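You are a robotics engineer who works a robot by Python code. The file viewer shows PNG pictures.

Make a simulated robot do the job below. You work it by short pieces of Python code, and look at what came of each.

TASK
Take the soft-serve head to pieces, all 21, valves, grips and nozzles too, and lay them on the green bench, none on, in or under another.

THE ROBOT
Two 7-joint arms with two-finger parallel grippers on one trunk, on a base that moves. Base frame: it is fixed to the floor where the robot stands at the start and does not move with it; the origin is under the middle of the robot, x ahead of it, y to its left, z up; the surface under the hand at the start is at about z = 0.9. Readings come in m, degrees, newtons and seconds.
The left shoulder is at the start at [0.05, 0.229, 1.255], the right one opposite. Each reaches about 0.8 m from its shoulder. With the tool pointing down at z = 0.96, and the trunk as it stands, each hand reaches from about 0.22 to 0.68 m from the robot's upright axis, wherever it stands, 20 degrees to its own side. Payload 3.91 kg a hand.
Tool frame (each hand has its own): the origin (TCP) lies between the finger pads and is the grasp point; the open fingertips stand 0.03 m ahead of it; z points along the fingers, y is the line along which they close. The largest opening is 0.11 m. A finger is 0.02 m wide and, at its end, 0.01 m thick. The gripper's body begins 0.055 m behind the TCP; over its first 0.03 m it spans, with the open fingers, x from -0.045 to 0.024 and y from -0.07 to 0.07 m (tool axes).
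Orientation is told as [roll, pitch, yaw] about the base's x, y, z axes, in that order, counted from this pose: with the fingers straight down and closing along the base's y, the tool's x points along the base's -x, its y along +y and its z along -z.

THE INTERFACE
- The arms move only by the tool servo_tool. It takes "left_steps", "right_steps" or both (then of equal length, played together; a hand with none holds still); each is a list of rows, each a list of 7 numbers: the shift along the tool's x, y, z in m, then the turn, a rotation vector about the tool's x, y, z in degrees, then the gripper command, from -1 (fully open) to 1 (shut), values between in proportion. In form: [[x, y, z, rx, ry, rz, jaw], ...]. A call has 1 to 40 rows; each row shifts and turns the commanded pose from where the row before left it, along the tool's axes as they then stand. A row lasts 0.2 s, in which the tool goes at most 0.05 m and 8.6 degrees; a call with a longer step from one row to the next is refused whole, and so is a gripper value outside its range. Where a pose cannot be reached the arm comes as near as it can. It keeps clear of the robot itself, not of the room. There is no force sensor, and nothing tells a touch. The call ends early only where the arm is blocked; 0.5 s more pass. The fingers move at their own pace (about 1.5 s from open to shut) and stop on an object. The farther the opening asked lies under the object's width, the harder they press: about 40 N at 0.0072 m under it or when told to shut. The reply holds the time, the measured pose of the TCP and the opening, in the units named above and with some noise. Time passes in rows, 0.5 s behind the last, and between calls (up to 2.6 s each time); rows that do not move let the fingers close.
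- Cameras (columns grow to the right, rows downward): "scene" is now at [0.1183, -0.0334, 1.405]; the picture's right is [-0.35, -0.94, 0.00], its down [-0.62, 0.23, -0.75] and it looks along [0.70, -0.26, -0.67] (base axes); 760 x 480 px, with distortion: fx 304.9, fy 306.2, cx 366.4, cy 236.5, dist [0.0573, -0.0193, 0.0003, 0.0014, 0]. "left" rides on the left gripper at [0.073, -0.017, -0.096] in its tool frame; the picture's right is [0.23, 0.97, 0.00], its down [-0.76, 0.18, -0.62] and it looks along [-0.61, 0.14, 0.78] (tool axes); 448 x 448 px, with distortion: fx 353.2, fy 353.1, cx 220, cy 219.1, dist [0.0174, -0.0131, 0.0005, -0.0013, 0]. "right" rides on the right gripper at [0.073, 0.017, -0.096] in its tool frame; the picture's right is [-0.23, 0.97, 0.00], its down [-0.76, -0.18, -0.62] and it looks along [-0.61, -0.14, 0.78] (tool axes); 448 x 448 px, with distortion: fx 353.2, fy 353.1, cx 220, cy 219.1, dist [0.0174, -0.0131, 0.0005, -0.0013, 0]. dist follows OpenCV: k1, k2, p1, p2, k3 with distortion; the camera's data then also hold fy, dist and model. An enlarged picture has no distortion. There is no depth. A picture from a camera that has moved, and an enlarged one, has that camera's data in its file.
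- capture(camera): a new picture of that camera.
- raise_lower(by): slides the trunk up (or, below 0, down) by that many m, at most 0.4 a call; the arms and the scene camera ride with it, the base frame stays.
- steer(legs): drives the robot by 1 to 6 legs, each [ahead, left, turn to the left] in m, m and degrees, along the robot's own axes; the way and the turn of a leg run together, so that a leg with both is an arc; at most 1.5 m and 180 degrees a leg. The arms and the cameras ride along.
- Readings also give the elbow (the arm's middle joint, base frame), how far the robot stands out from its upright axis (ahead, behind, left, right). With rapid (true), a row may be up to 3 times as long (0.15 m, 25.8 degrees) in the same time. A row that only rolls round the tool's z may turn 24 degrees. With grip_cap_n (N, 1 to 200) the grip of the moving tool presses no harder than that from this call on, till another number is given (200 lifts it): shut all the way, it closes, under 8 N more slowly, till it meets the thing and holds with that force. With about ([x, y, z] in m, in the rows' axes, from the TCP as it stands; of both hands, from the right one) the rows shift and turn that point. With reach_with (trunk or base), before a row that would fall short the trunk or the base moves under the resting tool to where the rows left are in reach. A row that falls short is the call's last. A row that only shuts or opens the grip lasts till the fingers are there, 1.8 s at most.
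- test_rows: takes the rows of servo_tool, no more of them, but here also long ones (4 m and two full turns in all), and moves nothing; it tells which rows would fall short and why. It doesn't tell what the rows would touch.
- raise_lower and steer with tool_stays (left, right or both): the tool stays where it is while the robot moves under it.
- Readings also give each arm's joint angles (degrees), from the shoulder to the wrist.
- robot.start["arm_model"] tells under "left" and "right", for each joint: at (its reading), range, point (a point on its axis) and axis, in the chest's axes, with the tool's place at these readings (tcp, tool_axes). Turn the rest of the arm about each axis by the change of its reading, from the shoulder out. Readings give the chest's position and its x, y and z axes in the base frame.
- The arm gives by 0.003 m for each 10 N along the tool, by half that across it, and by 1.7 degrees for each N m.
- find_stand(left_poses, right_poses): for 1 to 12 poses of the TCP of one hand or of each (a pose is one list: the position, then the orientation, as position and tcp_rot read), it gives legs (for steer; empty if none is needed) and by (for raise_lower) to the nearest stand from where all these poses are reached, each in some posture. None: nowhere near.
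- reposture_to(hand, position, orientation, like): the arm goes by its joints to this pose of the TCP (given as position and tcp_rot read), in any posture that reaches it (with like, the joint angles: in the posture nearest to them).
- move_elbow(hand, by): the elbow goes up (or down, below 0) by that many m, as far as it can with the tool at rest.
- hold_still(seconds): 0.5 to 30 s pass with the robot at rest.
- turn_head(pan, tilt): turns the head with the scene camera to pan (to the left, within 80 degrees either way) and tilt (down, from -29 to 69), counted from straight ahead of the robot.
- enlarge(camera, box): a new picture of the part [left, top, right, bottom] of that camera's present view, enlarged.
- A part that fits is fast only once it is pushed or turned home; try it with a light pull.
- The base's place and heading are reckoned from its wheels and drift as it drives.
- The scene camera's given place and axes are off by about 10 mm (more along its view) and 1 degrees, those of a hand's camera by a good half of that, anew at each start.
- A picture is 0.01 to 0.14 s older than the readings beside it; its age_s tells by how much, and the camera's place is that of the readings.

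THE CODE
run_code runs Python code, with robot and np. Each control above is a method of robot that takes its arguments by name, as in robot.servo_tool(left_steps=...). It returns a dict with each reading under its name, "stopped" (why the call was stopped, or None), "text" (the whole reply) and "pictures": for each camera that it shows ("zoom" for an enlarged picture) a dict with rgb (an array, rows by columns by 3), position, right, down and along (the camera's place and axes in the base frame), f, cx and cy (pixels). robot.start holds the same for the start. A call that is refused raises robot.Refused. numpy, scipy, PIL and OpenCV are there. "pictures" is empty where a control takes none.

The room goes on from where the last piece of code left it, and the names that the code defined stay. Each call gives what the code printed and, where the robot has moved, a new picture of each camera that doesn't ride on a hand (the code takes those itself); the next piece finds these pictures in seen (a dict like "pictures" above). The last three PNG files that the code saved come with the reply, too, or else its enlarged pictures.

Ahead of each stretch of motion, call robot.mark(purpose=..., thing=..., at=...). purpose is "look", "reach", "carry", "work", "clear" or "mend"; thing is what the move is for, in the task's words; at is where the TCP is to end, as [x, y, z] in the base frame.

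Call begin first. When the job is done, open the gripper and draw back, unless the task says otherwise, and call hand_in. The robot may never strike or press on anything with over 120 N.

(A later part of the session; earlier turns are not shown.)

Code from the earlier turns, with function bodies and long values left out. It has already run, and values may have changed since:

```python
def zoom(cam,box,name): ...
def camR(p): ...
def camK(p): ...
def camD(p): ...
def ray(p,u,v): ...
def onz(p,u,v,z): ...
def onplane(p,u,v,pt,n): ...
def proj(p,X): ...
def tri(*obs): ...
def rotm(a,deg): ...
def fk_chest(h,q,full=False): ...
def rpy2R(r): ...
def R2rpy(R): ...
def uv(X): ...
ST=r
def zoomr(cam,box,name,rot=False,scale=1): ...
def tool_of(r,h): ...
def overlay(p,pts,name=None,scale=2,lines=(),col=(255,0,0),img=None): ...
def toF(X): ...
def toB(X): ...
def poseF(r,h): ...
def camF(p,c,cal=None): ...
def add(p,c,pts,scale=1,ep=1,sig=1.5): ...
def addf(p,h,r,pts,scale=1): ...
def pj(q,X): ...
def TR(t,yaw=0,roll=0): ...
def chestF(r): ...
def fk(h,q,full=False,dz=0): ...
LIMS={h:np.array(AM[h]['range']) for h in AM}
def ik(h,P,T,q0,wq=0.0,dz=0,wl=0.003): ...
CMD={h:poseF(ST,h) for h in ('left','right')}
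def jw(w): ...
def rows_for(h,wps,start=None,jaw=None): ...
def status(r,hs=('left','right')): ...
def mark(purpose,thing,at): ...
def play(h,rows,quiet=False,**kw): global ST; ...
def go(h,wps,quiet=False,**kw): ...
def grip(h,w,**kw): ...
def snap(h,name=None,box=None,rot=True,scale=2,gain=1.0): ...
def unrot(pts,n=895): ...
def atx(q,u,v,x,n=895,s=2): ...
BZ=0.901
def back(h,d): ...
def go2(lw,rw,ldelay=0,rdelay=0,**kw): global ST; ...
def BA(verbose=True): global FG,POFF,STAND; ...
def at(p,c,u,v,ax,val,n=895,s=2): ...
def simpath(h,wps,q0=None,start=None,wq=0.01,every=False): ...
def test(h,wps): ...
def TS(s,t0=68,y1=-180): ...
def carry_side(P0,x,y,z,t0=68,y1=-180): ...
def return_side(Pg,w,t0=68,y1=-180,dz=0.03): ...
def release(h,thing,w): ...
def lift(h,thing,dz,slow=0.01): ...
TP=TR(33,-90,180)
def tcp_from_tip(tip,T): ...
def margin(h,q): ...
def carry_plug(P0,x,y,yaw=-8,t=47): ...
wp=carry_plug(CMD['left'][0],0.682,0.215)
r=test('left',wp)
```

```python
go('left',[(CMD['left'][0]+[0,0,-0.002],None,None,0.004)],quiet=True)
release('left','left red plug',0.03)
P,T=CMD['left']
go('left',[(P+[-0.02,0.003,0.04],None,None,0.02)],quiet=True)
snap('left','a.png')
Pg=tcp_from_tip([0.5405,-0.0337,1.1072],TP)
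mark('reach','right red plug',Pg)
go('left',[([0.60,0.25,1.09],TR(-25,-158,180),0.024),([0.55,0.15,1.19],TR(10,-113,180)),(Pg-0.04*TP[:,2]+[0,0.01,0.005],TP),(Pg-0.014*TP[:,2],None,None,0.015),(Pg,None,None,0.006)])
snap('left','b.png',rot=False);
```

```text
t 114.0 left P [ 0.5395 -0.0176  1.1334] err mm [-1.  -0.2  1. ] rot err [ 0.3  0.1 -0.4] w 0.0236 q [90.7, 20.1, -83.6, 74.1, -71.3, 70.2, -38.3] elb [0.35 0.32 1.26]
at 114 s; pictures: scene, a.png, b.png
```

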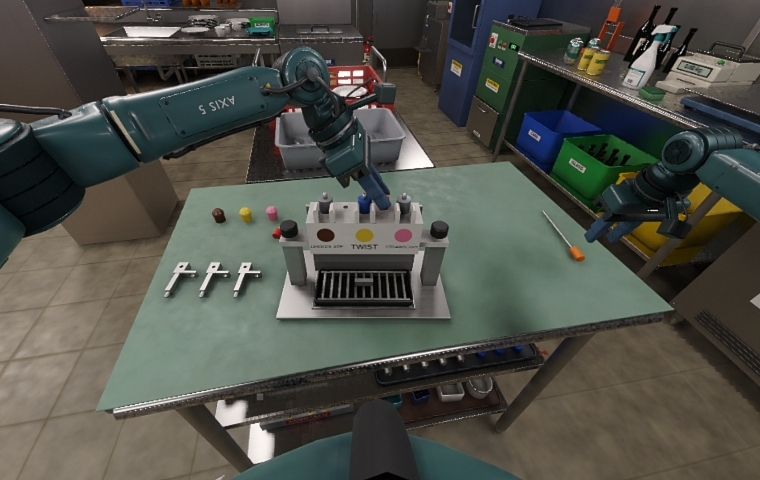

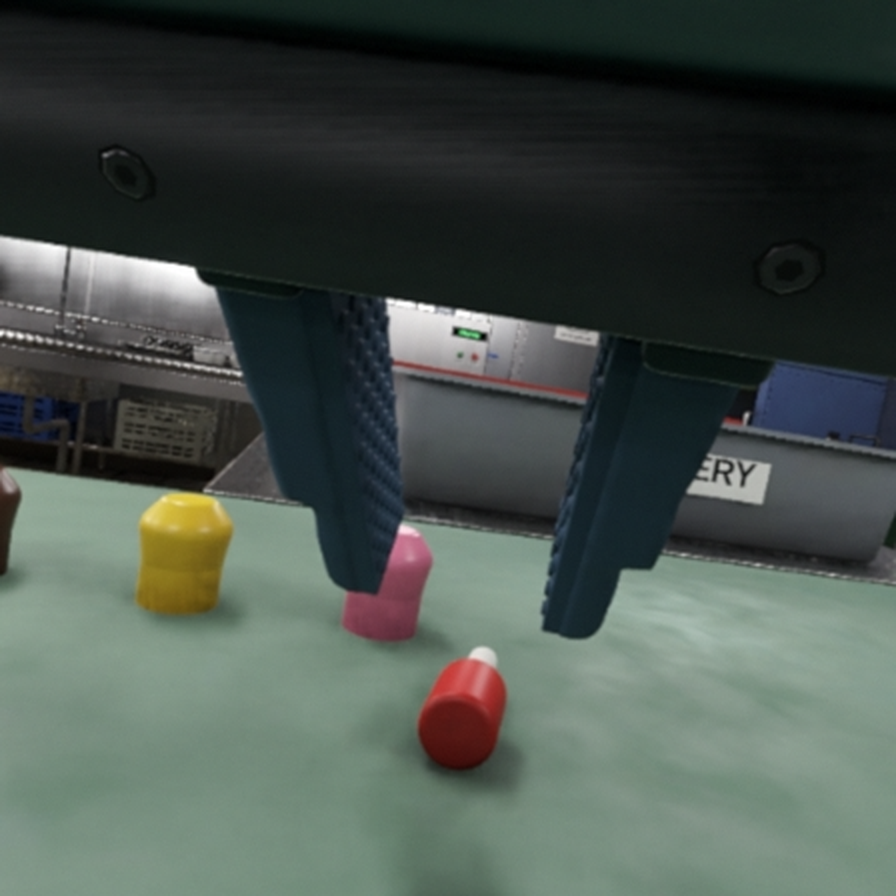

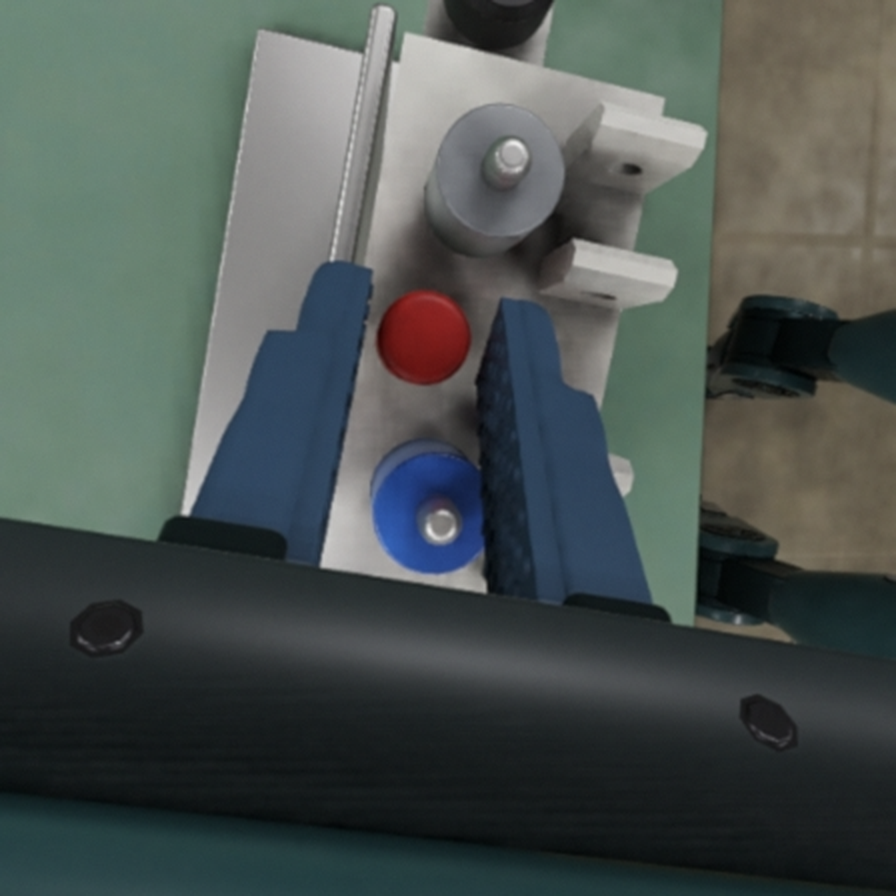

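```python
r=grip('left',0)
assert 0.014<r['left_width']<0.019
lift('left','right red plug',0.06,slow=0.008)
wp=carry_plug(CMD['left'][0],0.682,0.275,yaw=-4);wp[-1]=(wp[-1][0]+[0,0,-0.002],None,None,0.005)
mark('carry','right red plug',wp[-1][0]);go('left',wp)
snap('left','a.png')
release('left','right red plug',0.03)
P,T=CMD['left']
go('left',[(P+[-0.02,0.003,0.04],None,None,0.02)],quiet=True)
TV=TR(7,0)
Pg=tcp_from_tip([0.5328,0.0659,1.103],TV)
mark('reach','left valve',Pg)
go('left',[([0.59,0.24,1.10],TR(30,-2),0.036),([0.535,0.12,1.19],TR(12,0)),(Pg+[-0.004,0,0.04],TV,None,0.03)])
L16=snap('left','b.png')
```

```text
t 114.5 left P [ 0.5398 -0.0177  1.1333] err mm [-0.7 -0.3  0.9] rot err [ 0.3  0.1 -0.2] w 0.0158 q [90.7, 20.2, -83.6, 74.2, -71.4, 70.1, -38.0] elb [0.35 0.32 1.26]
t 116.1 left P [ 0.5409 -0.0166  1.1925] err mm [0.4 0.8 0.1] rot err [ 0.3  0.1 -0.2] w 0.0155 q [96.0, 18.9, -80.8, 71.4, -68.6, 75.8, -36.7] elb [0.35 0.31 1.29]
t 121.4 left P [0.6602 0.2761 0.9294] err mm [ 0.  -0.4  0.4] rot err [-0.1  0.4 -0.2] w 0.0155 q [75.1, 42.3, -103.5, 73.7, -141.0, 30.0, -116.1] elb [0.29 0.42 1.19]
t 125.5 left P [0.5256 0.0651 1.1747] err mm [ 0.4 -0.8  1.9] rot err [ 0.2 -0.  -0.2] w 0.0354 q [106.3, 20.2, -93.9, 80.4, -81.4, 91.0, -119.7] elb [0.34 0.31 1.34]
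at 126 s; pictures: scene, a.png, b.png
```

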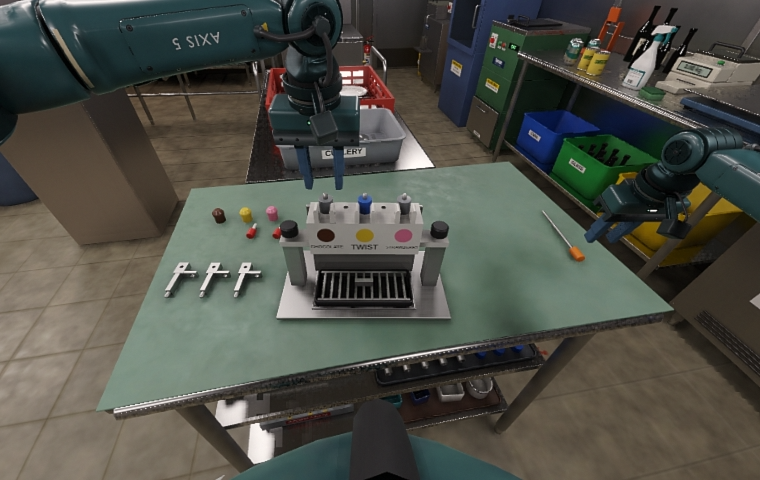

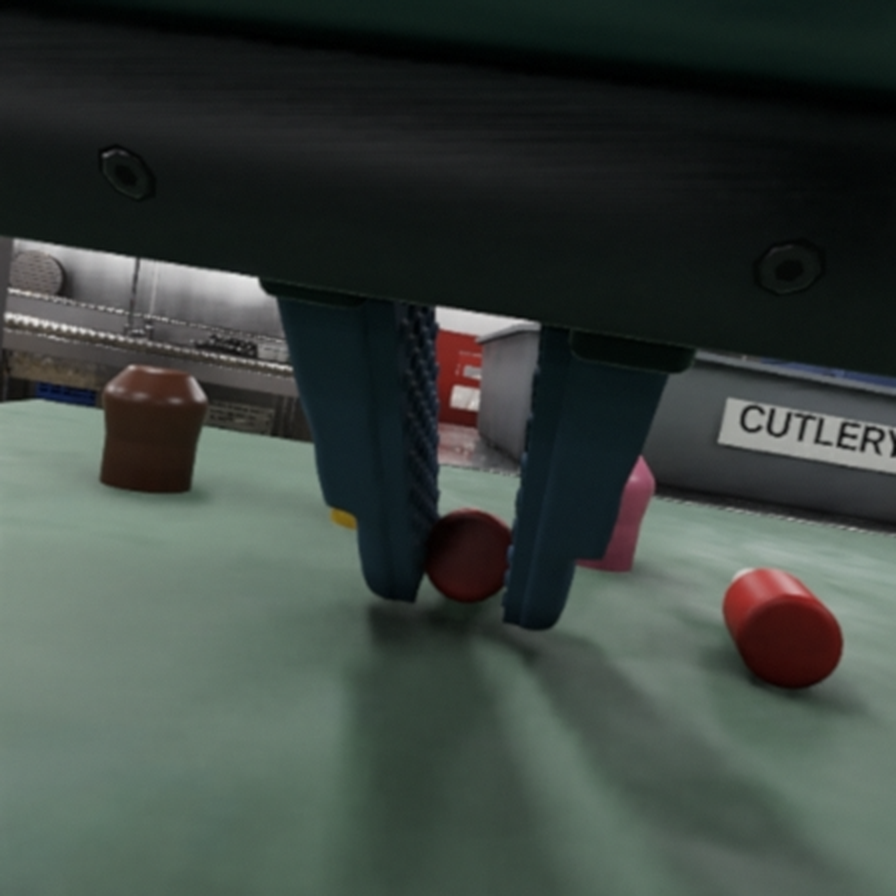

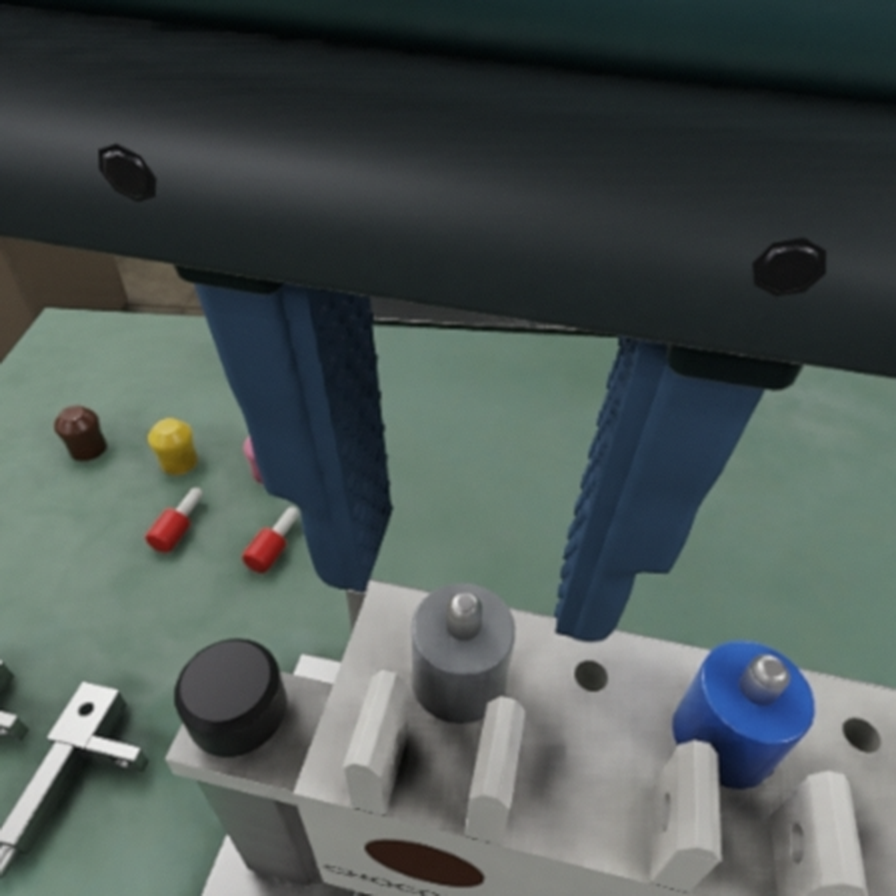

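```python
print(at(L16,'left',466,603,2,1.1269),at(L16,'left',769,668,2,1.1269))
go('left',[(Pg+[-0.001,0,0.012],None,None,0.015),(Pg,None,None,0.006)])
r=grip('left',0)
assert 0.02<r['left_width']<0.026
mark('work','left valve',Pg+[0,0,0.09])
go('left',[(Pg+[0,0,0.008],None,None,0.004)])
go('left',[(Pg+[0,0,0.075],None,None,0.014)])
ZV=zoomr('scene',[270,130,430,240],'b.png');snap('left','a.png');
```

```text
[0.5322 0.0649 1.1269] [0.5319 0.0009 1.1269]
t 126.9 left P [0.5287 0.0647 1.1342] err mm [-0.4 -1.2  1.4] rot err [ 0.2 -0.  -0.2] w 0.0354 q [103.5, 20.5, -97.0, 81.8, -83.5, 86.4, -119.0] elb [0.34 0.32 1.32]
t 127.7 left P [0.5292 0.0647 1.1341] err mm [ 0.  -1.2  1.3] rot err [ 0.3 -0.  -0.2] w 0.0224 q [103.5, 20.4, -97.1, 81.7, -83.5, 86.5, -119.0] elb [0.34 0.32 1.32]
t 128.6 left P [0.5277 0.0653 1.1426] err mm [-1.5 -0.6  1.8] rot err [ 0.3 -0.1 -0.2] w 0.0224 q [104.2, 20.4, -96.6, 81.6, -83.0, 87.3, -119.1] elb [0.34 0.32 1.33]
t 130.1 left P [0.5278 0.0649 1.2104] err mm [-1.4 -1.   2.6] rot err [ 0.2 -0.  -0.2] w 0.0224 q [109.6, 18.9, -92.8, 76.9, -78.8, 94.2, -121.6] elb [0.34 0.31 1.35]
at 130 s; pictures: scene, b.png, a.png
```

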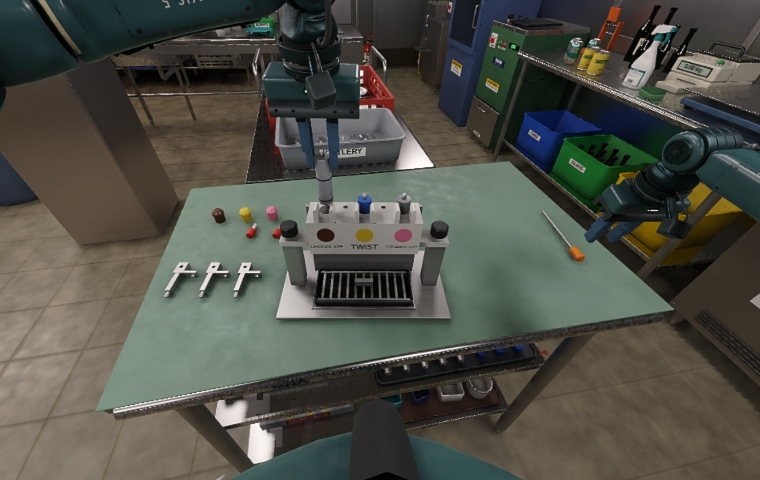

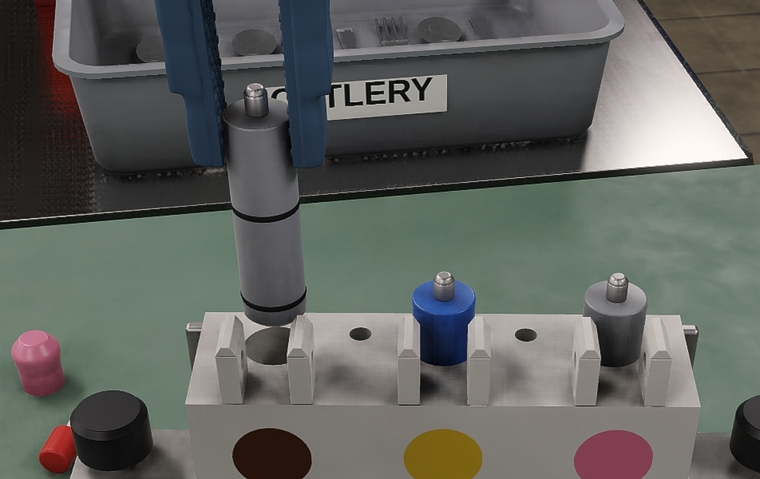

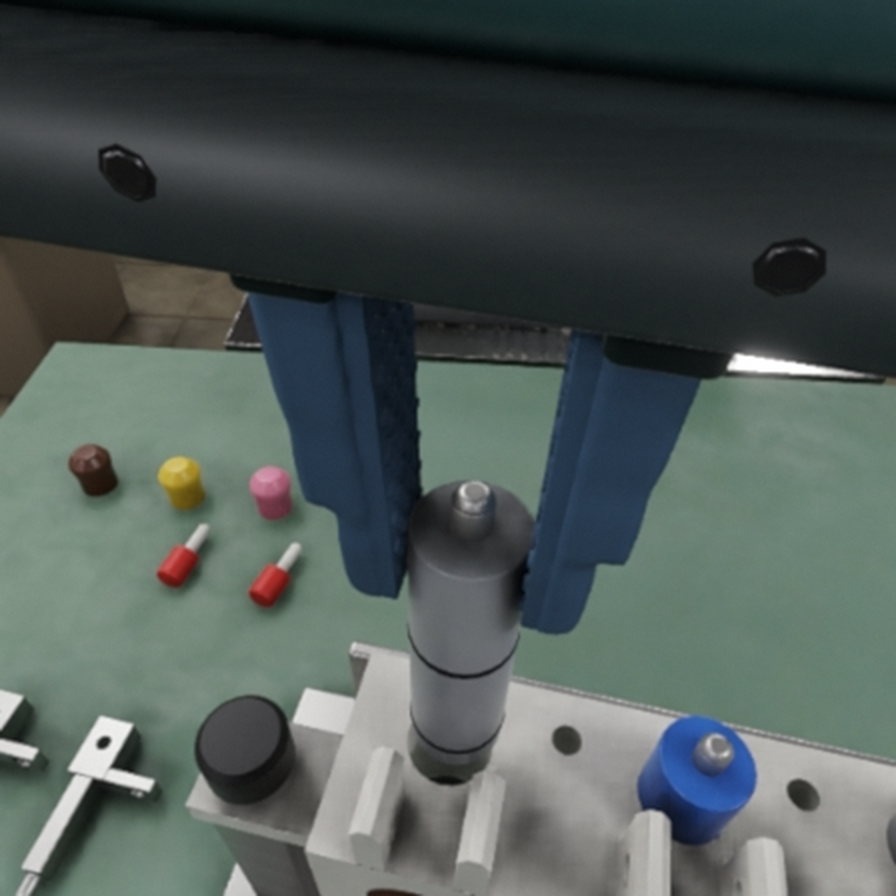

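```python
q=camF(ZV,'scene');P=poseF(ST,'left')[0]
b=onplane(q,275,326,[0.531-0.0105,0,0],np.array([1.,0,0]));t_=onplane(q,256,87,[0.531,0,0],np.array([1.,0,0]));print(b,t_,'foot under TCP',P[2]-b[2],'stem top',t_[2]-P[2])
VOFF=P[2]-b[2]
def carry_valve(x,y,z):
    P0=CMD['left'][0]
    return [([P0[0]+0.003,P0[1]+0.004,1.235],None,None,0.02),([0.565,0.22,1.22],None),([x-0.005,y-0.01,1.08],None),([x,y,z+0.012],None,None,0.025),([x,y,z],None,None,0.004)]
wp=carry_valve(0.618,0.395,BZ+VOFF+0.003)
r=test('left',wp)
mark('carry','left valve',wp[-1][0])
if 'every row' in r['text']:
    go('left',wp);snap('left','a.png',box=[150,30,290,170]);zoomr('scene',[140,190,270,290],'b.png')
```

```text
[0.5205 0.0635 1.1123] [0.531  0.0638 1.2025] foot under TCP 0.098100132052092 stem top -0.007937517956714935
18 every row is in reach
t 134.1 left P [0.6189 0.3953 1.0041] err mm [0.9 0.3 2. ] rot err [ 0.1  0.1 -0.2] w 0.0224 q [86.9, 41.3, -98.4, 49.4, -86.0, 73.8, -171.6] elb [0.3  0.41 1.24]
at 134 s; pictures: scene, a.png, b.png
```

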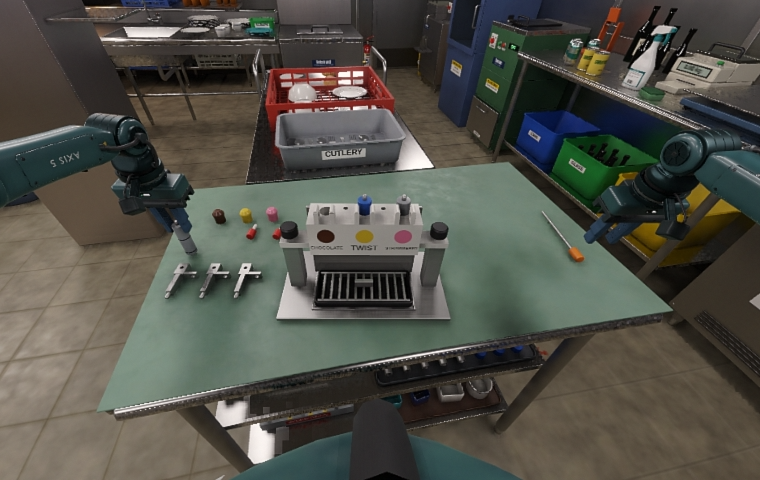

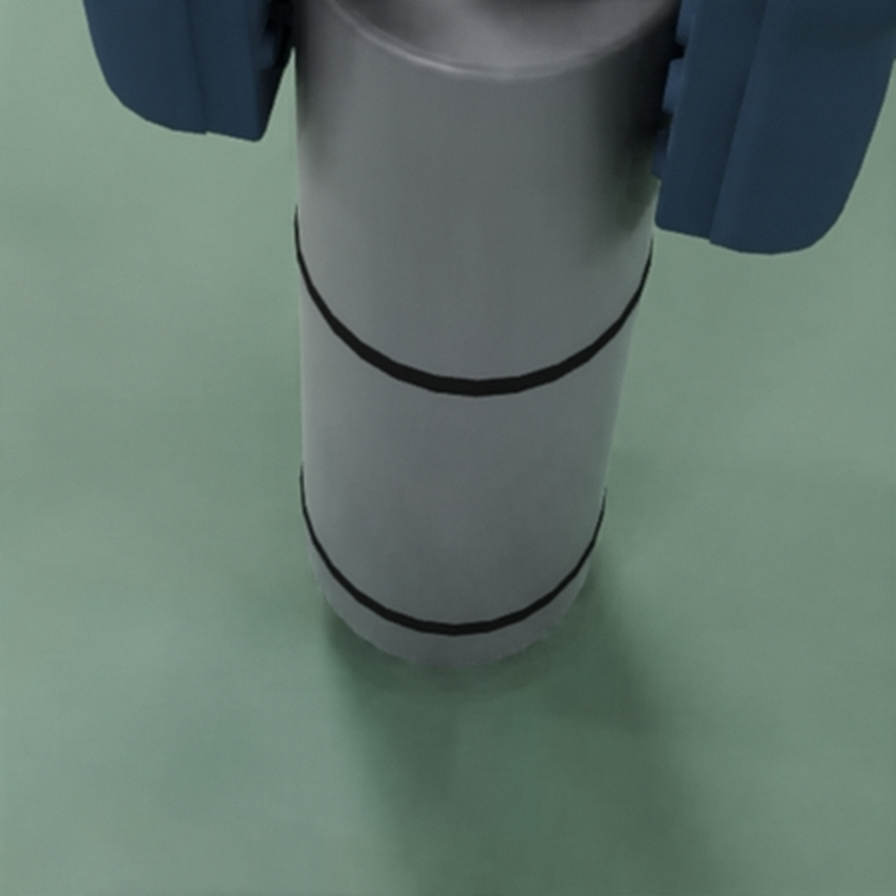

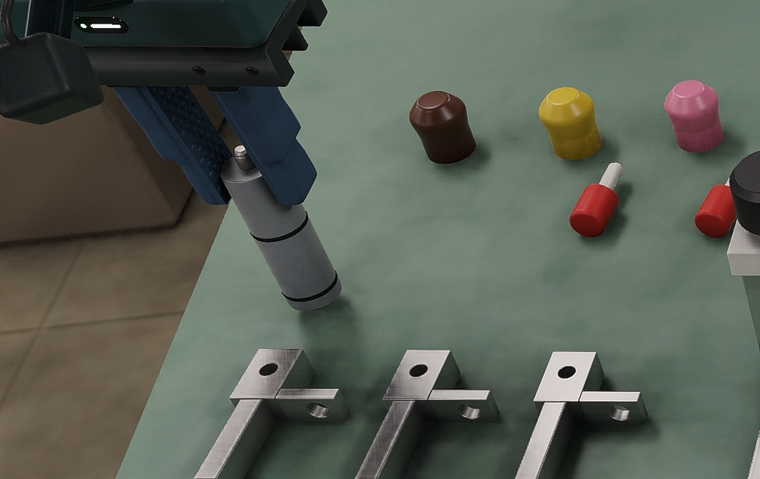

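```python
go('left',[([0.618,0.3946,0.9975],TR(7,5),None,0.0025)])
snap('left','a.png',box=[150,30,290,170]);zoomr('scene',[140,190,270,290],'b.png');
```

```text
t 135.0 left P [0.6174 0.3941 0.9988] err mm [-0.6 -0.5  1.3] rot err [ 0.1  0.1 -0.6] w 0.0224 q [86.7, 41.4, -98.7, 50.0, -86.6, 73.4, -166.1] elb [0.3  0.42 1.24]
at 135 s; pictures: scene, a.png, b.png
```

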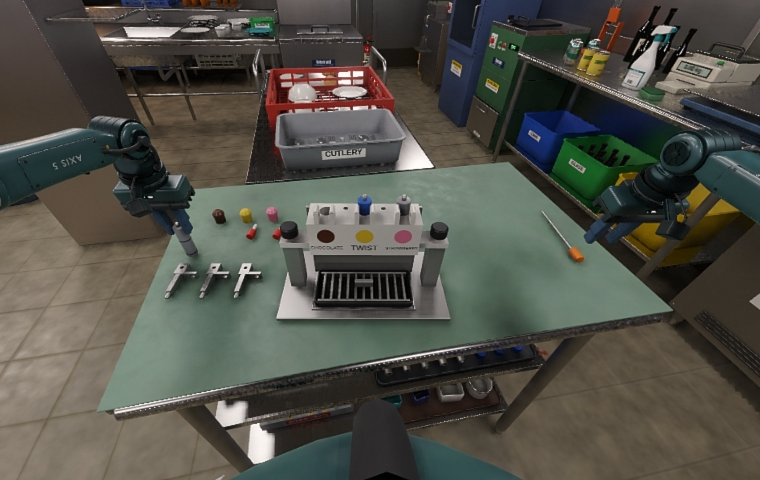

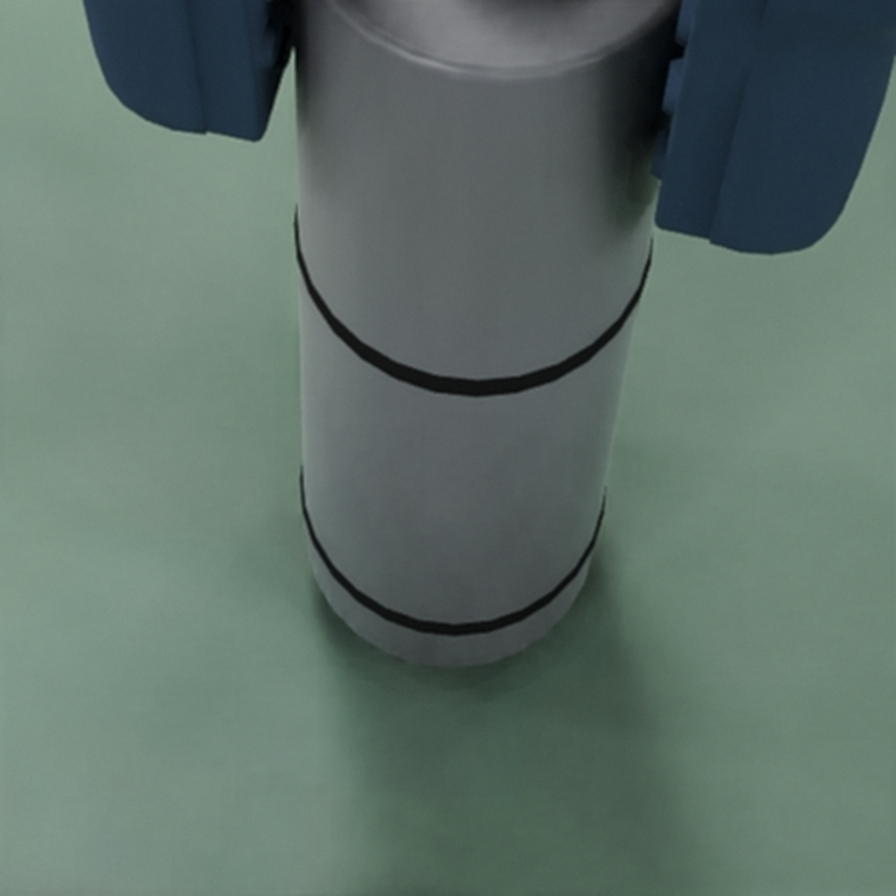

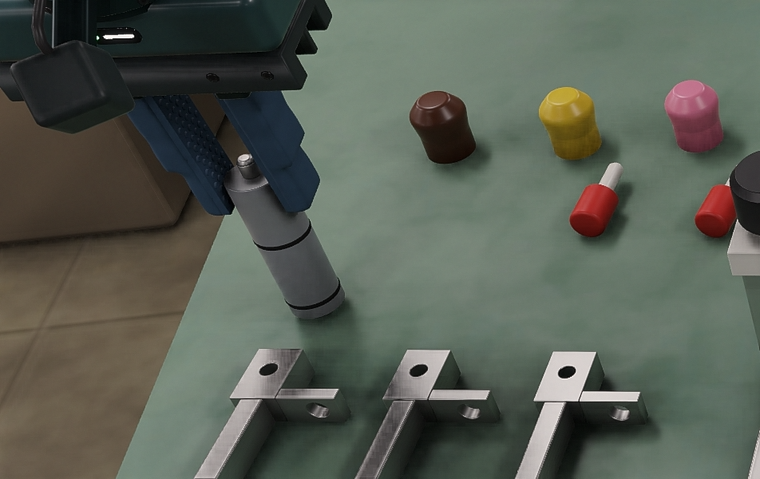

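```python
go('left',[([0.618,0.3946,0.9955],None,None,0.0025)])
snap('left','a.png',box=[150,30,290,170]);
```

```text
t 135.4 left P [0.6175 0.3942 0.9981] err mm [-0.5 -0.4  2.6] rot err [ 0.1  0.1 -0.6] w 0.0224 q [86.5, 41.3, -98.7, 49.9, -86.6, 73.2, -166.1] elb [0.3  0.42 1.24]
at 135 s; pictures: scene, a.png
```

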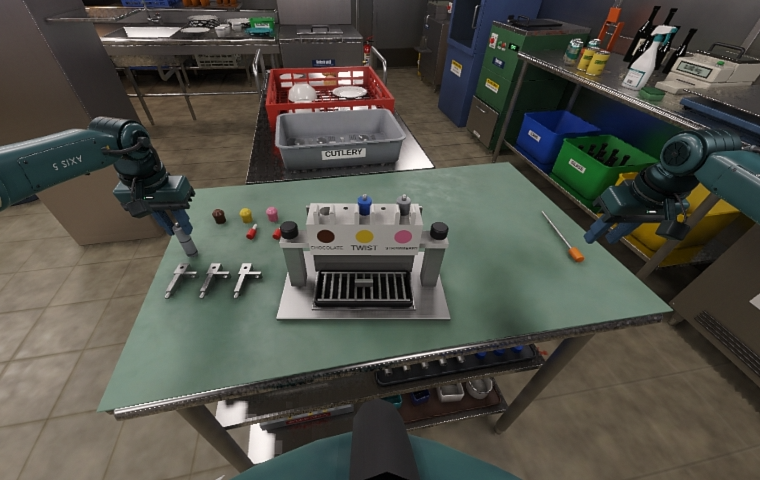

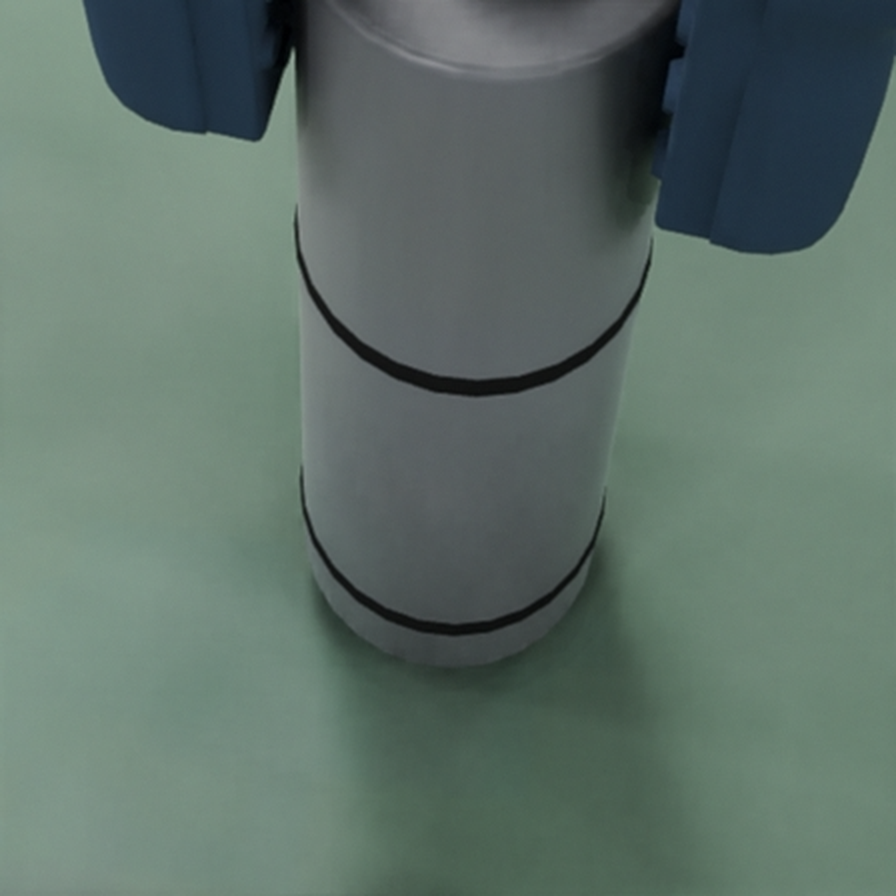

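```python
mark('clear','left valve',CMD['left'][0]+[0,0,0.04])
play('left',[[0,0,0,0,0,0,jw(0.027)],[0,0,0,0,0,0,jw(0.036)]])
snap('left','a.png',box=[150,30,290,170]);zoomr('scene',[140,190,270,290],'b.png');
```

```text
t 136.4 left P [0.6176 0.394  0.9978] err mm [-0.4 -0.6  2.3] rot err [ 0.1  0.1 -0.6] w 0.0365 q [86.5, 41.3, -98.7, 49.9, -86.6, 73.2, -166.2] elb [0.3  0.42 1.23]
at 136 s; pictures: scene, a.png, b.png
```

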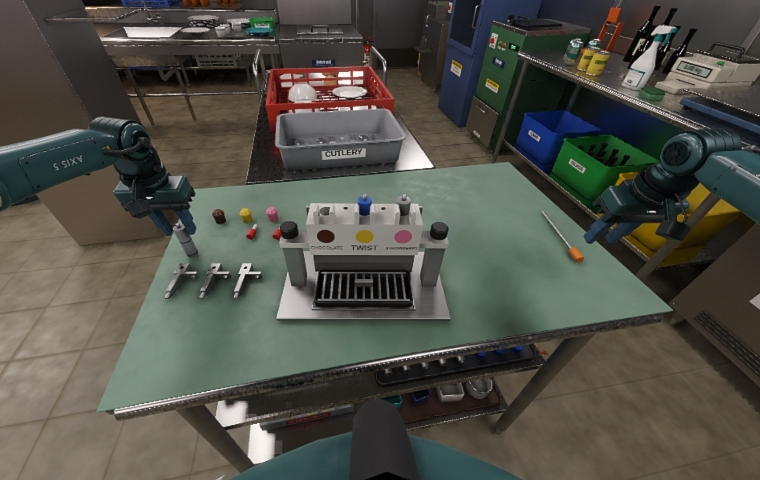

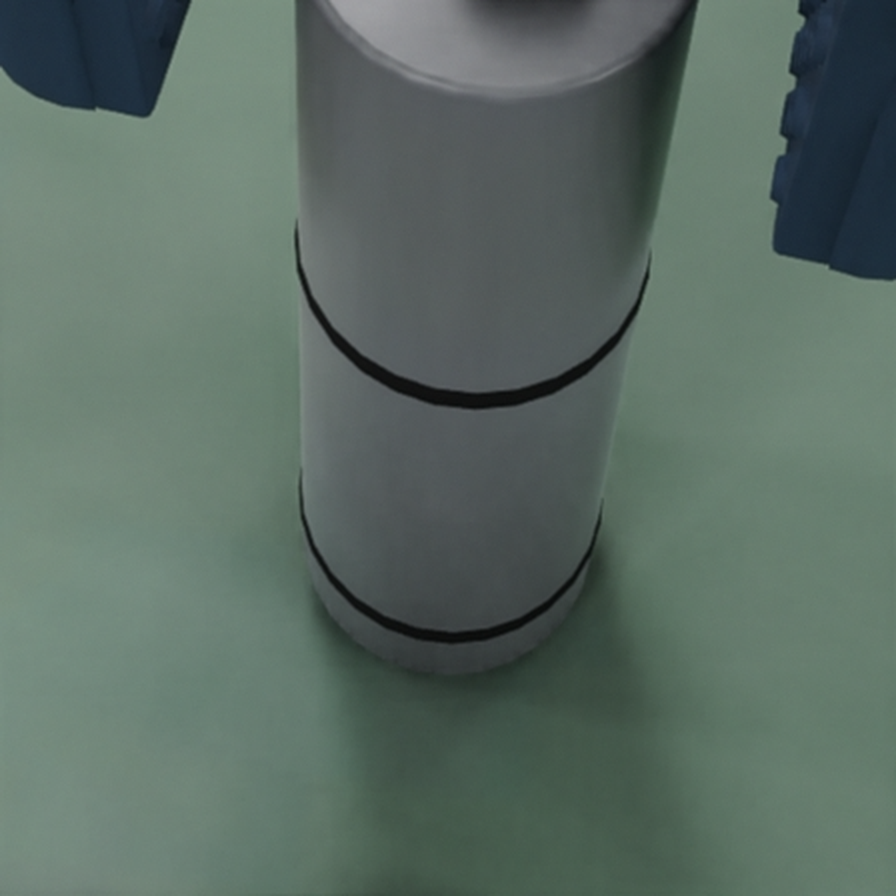

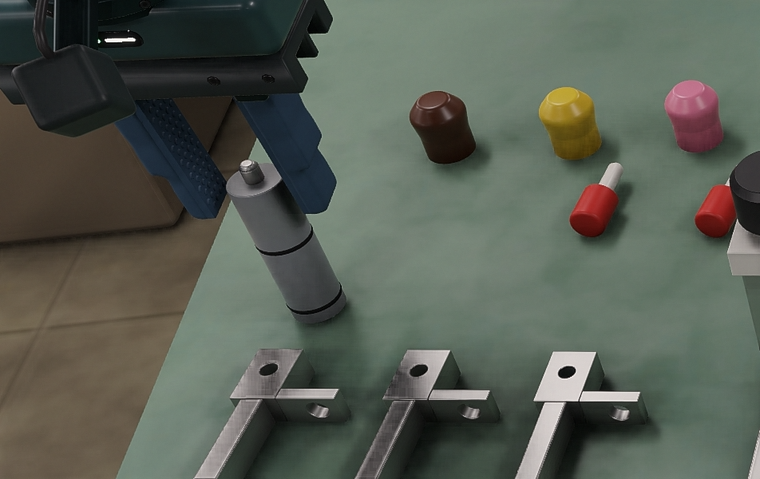

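```python
def fetch_valve(name,yv):
    P=CMD['left'][0]
    go('left',[(P+[-0.003,0,0.04],None,None,0.02)],quiet=True)
    Pg=tcp_from_tip([0.5325,yv+0.0005,1.1025],TV)
    mark('reach',name,Pg)
    go('left',[([0.57,0.22,1.17],TR(7,2)),([0.53,yv+0.04,1.185],TV),(Pg+[-0.003,0,0.036],None,None,0.03),(Pg+[-0.001,0,0.012],None,None,0.015),(Pg,None,None,0.006)])
    r=grip('left',0);zg=poseF(r,'left')[0][2]
    assert 0.02<r['left_width']<0.026
    mark('work',name,Pg+[0,0,0.10])
    go('left',[(Pg+[0,0,0.008],None,None,0.004),(Pg+[0,0,0.075],None,None,0.014),(Pg+[0,0,0.103],None,None,0.028)])
    return zg
zg=fetch_valve('blue valve',0.0009)
ZV2=zoomr('scene',[290,110,450,220],'b.png');snap('left','a.png');
```

```text
t 141.3 left P [ 0.5264 -0.      1.1338] err mm [-2.4 -1.4  1.5] rot err [ 0.   0.2 -0.3] w 0.0365 q [102.3, 9.7, -95.5, 73.6, -83.6, 87.2, -116.3] elb [0.35 0.26 1.32]
t 142.1 left P [0.5285 0.0015 1.1324] err mm [-0.3  0.1  0.1] rot err [ 0.1  0.3 -0.2] w 0.0221 q [102.3, 9.7, -95.6, 73.3, -83.6, 87.3, -116.4] elb [0.35 0.26 1.32]
t 144.2 left P [0.5273 0.0007 1.2373] err mm [-1.6 -0.7  2. ] rot err [ 0.   0.2 -0.2] w 0.0221 q [110.7, 7.0, -90.1, 64.8, -78.1, 97.3, -121.2] elb [0.34 0.25 1.37]
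at 144 s; pictures: scene, b.png, a.png
```

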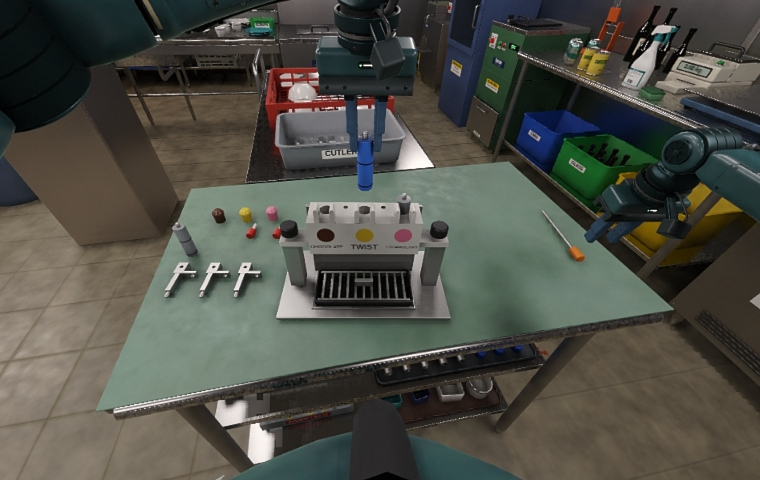

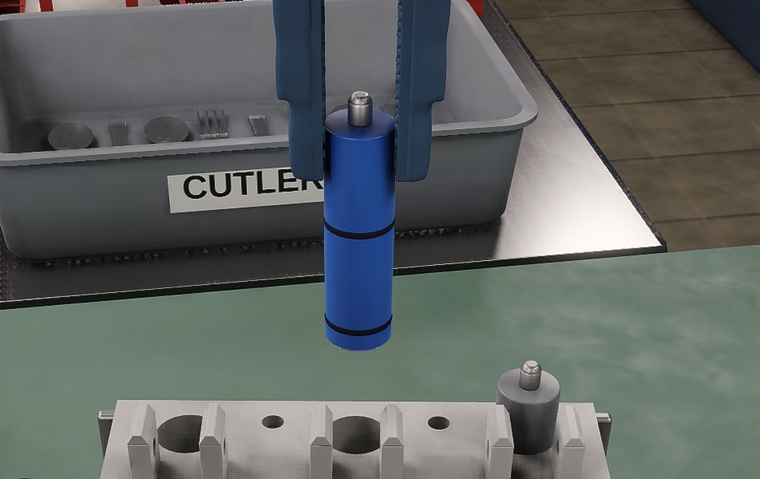

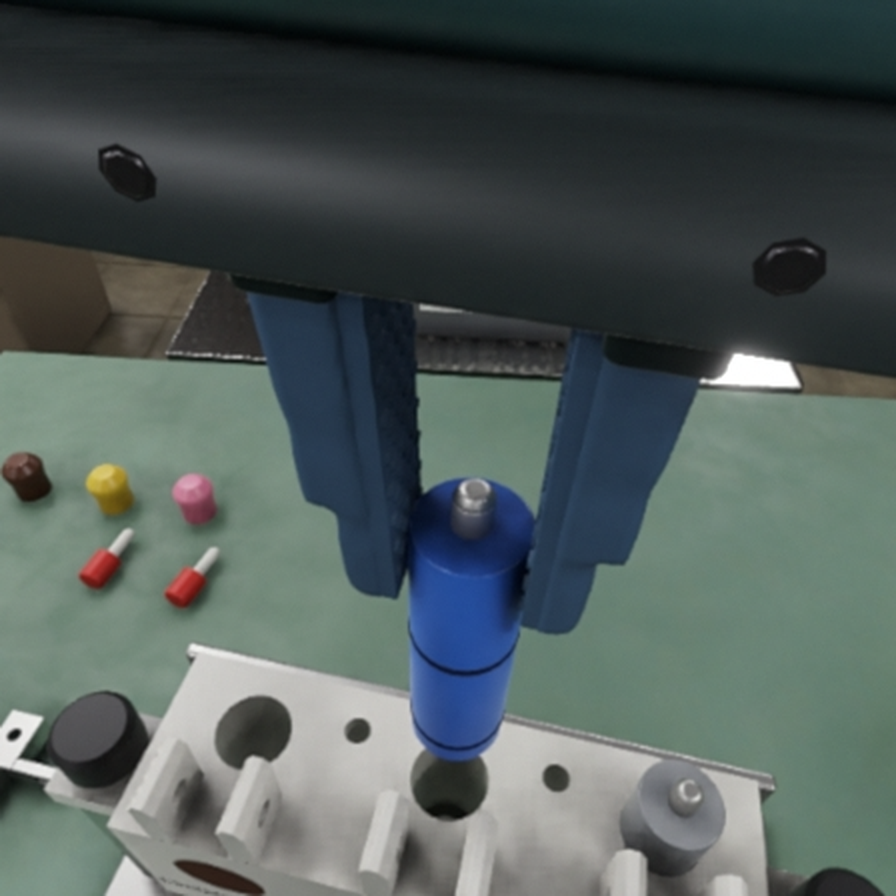

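```python
def put_valve(name,x,y,z):
    wp=[([0.56,0.21,1.225],TR(7,4)),([x-0.005,y-0.008,1.09],TR(7,8)),([x,y,z+0.014],None,None,0.025),([x,y,z],None,None,0.004)]
    mark('carry',name,wp[-1][0]);go('left',wp)
    snap('left','a.png',box=[150,30,290,170],scale=1)
    mark('clear',name,CMD['left'][0]+[0,0,0.04])
    play('left',[[0,0,0,0,0,0,jw(0.027)],[0,0,0,0,0,0,jw(0.036)]])
    snap('left','b.png',box=[150,30,290,170],scale=1)
put_valve('blue valve',0.618,0.33,0.9932)
```

```text
t 148.2 left P [0.6167 0.329  0.9961] err mm [-1.3 -1.   2.9] rot err [ 0.1  0.1 -0.2] w 0.0221 q [86.7, 38.1, -98.4, 56.9, -89.7, 73.7, -152.4] elb [0.31 0.4  1.24]
t 149.2 left P [0.6174 0.3289 0.9945] err mm [-0.6 -1.1  1.3] rot err [ 0.2  0.1 -0.2] w 0.0362 q [86.5, 38.1, -98.5, 56.8, -89.8, 73.6, -152.3] elb [0.31 0.4  1.24]
at 149 s; pictures: scene, a.png, b.png
```

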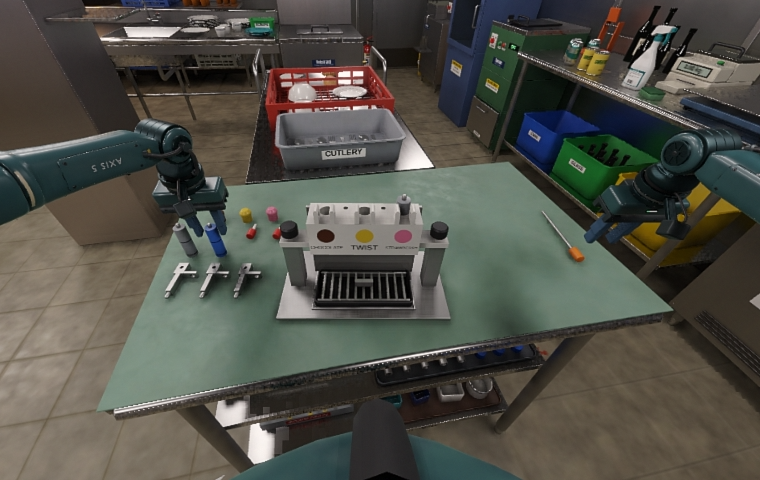

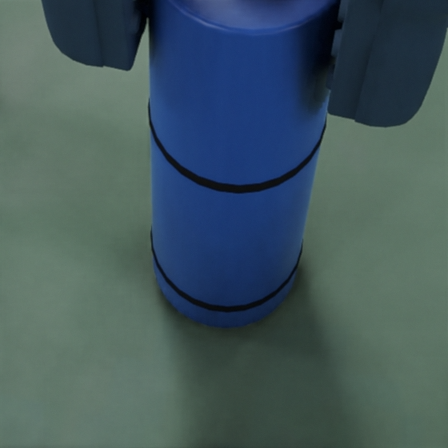

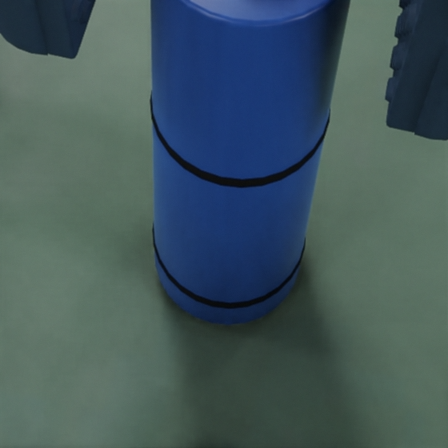

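```python
zg=fetch_valve('right valve',-0.0641)
snap('left','c.png')
put_valve('right valve',0.618,0.265,0.9936+(zg-1.1324))
P=CMD['left'][0]
go('left',[(P+[-0.003,0,0.04],None,None,0.02)],quiet=True)
```

```text
t 154.5 left P [ 0.5267 -0.0649  1.1334] err mm [-2.1 -1.3  1.1] rot err [ 0.   0.3 -0.3] w 0.0362 q [100.9, -2.0, -94.5, 61.9, -84.1, 87.9, -116.1] elb [0.35 0.2  1.32]
t 155.2 left P [ 0.528  -0.0639  1.1334] err mm [-0.9 -0.3  1.1] rot err [ 0.   0.2 -0.2] w 0.0225 q [101.0, -2.0, -94.5, 61.9, -84.1, 88.0, -116.1] elb [0.35 0.2  1.32]
t 157.4 left P [ 0.525  -0.0658  1.2374] err mm [-3.9 -2.2  2.1] rot err [-0.1  0.3 -0.3] w 0.0225 q [110.2, -5.4, -88.9, 52.2, -79.2, 98.0, -121.4] elb [0.34 0.18 1.36]
t 161.4 left P [0.6163 0.264  0.9954] err mm [-1.7 -1.   0.8] rot err [ 0.1  0.2 -0.2] w 0.0225 q [86.8, 33.2, -98.5, 60.7, -91.5, 74.3, -143.3] elb [0.32 0.38 1.24]
t 162.4 left P [0.6163 0.264  0.9953] err mm [-1.7 -1.   0.7] rot err [ 0.1  0.1 -0.3] w 0.0362 q [86.8, 33.2, -98.5, 60.7, -91.6, 74.3, -143.3] elb [0.32 0.38 1.24]
at 163 s; pictures: scene, c.png, a.png, b.png
```

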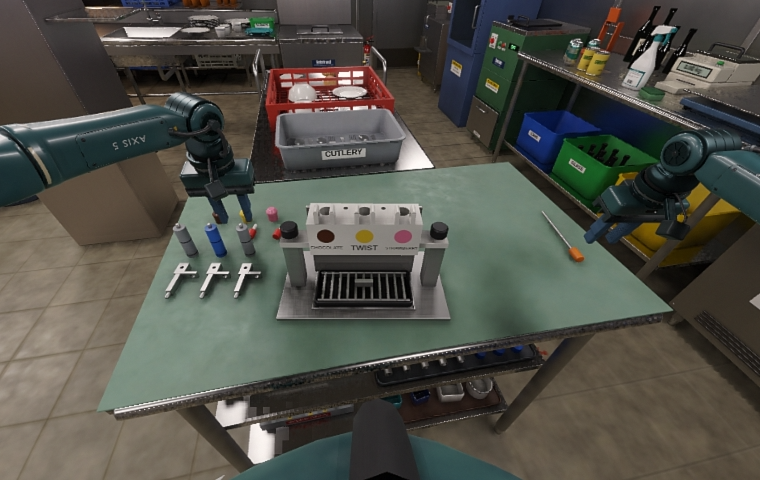

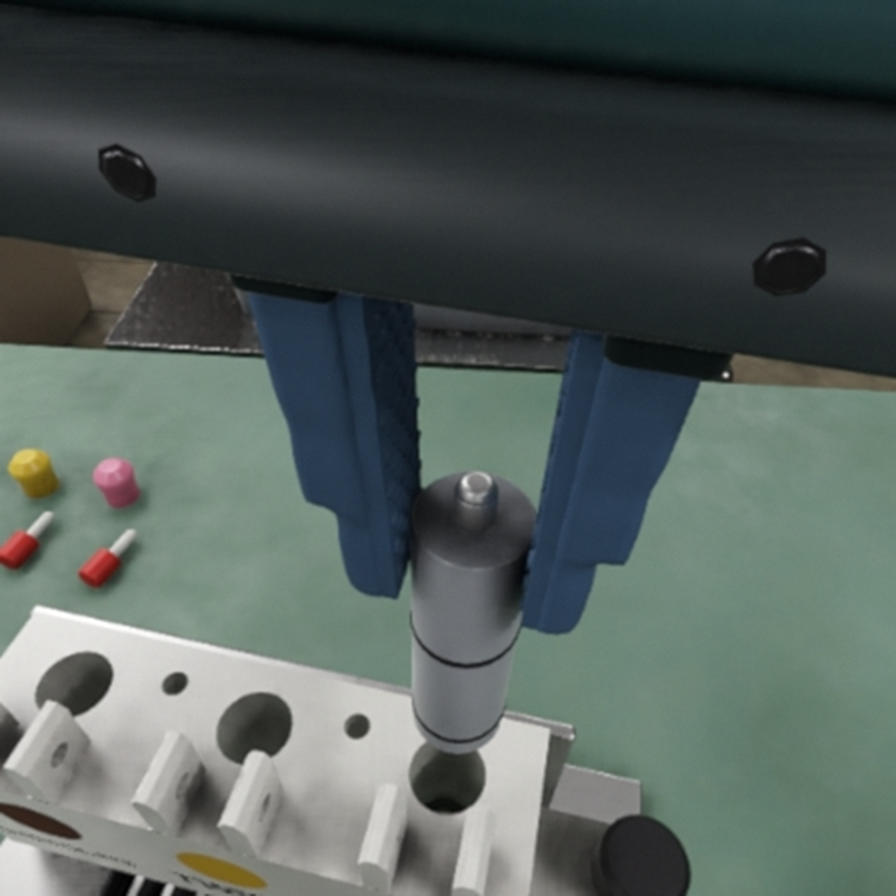

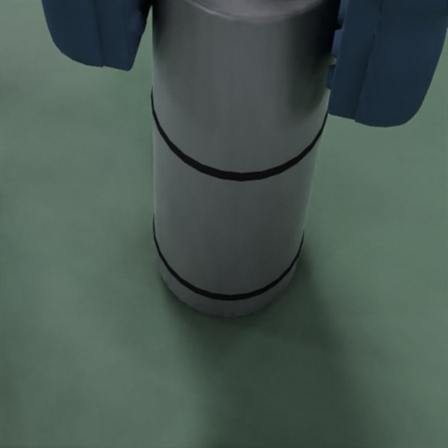

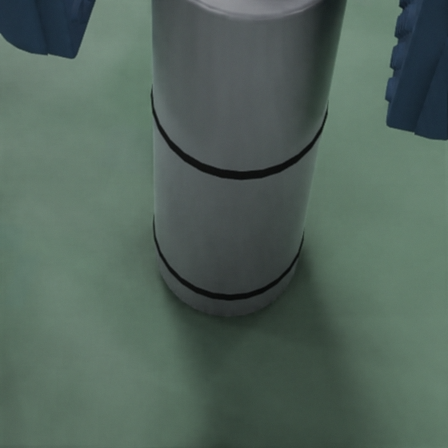

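```python
def scan(h,P,T,n=40,seed=0,dz=0):
    rng=np.random.default_rng(seed);lo,hi=LIMS[h].T;out=[]
    for i in range(n):
        q,e,a=ik(h,np.array(P,float),T,rng.uniform(lo*0.8,hi*0.8),0.0,dz=dz)
        if e<0.001 and a<0.5 and not any(np.abs(q-o).max()<15 for o in out): out.append(q)
    return out
for h,s in (('left',1),('right',-1)):
    for nm,P,T in [('under',[0.506,s*0.065,1.01],TR(82,0)),('under far',[0.506,-s*0.065,1.01],TR(82,0)),('top',[0.506,s*0.065,1.01],TR(85,0,180)),('pre under',[0.42,s*0.065,1.01],TR(82,0))]:
        for q in scan(h,P,T,14): print(h,nm,np.round(q),round(margin(h,q)),np.round(fk(h,q,True)[2][3],2))
status(ST)
```

```text
left under [  16.   17.  -51.  110.  133.   61. -114.] 31 [0.15 0.3  0.97]
left under [ 16.  17. -50. 110. -47. -61.  66.] 34 [0.15 0.3  0.97]
left under far [  24.   -2.  -61.   92.  126.   68. -110.] 21 [0.19 0.2  0.98]
left under far [ 30.   1. -67.  92. -50. -73.  74.] 24 [0.21 0.21 0.99]
left under far [  91.  -13. -135.   92. -164.   94.  -43.] 0 [0.35 0.15 1.25]
left top [  23.   22.  -60.  109.  -48.  -66. -104.] 35 [0.18 0.33 0.99]
left top [ 10.  12. -44. 109. 127.  53.  64.] 35 [0.12 0.28 0.96]
left pre under [   3.   19.  -53.  123.  123.   65. -115.] 21 [0.08 0.31 0.96]
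left pre under [  1.  17. -51. 123. -57. -63.  63.] 21 [0.07 0.31 0.95]
right under [  17.   17.  -51.  110.  134.   61. -114.] 30 [ 0.15 -0.3   0.97]
right under [ 17.  17. -51. 110. -46. -60.  66.] 34 [ 0.15 -0.3   0.97]
right under far [  24.   -2.  -62.   92.  126.   68. -110.] 21 [ 0.19 -0.2   0.98]
right under far [ 30.   0. -68.  92. -49. -73.  75.] 23 [ 0.21 -0.21  0.99]
right under far [  92.  -14. -135.   92. -164.   94.  -43.] 0 [ 0.35 -0.14  1.25]
right top [  24.   22.  -61.  109.  -48.  -66. -103.] 35 [ 0.18 -0.33  0.99]
right top [ 11.  12. -45. 109. 127.  53.  64.] 35 [ 0.12 -0.28  0.96]
right pre under [   4.   19.  -54.  122.  124.   64. -115.] 22 [ 0.08 -0.31  0.96]
right pre under [  2.  17. -52. 122. -57. -62.  63.] 22 [ 0.07 -0.3   0.95]
left P [0.6119 0.2633 1.0369] err mm [-3.1 -1.7  2.3] rot err [ 0.1  0.1 -0.3] w 0.0362 q [90.7, 34.9, -97.4, 63.9, -90.7, 78.5, -142.3] elb [0.32 0.39 1.25]
right P [ 0.569  -0.4713  1.0199] err mm [-1.  -1.3 -0.1] rot err [0.  0.3 0. ] w 0.0325 q [68.7, 56.0, -63.2, 64.4, 74.4, -79.6, 4.8] elb [ 0.23 -0.48  1.2 ]
at 163 s; pictures: none, as the robot has not moved
```

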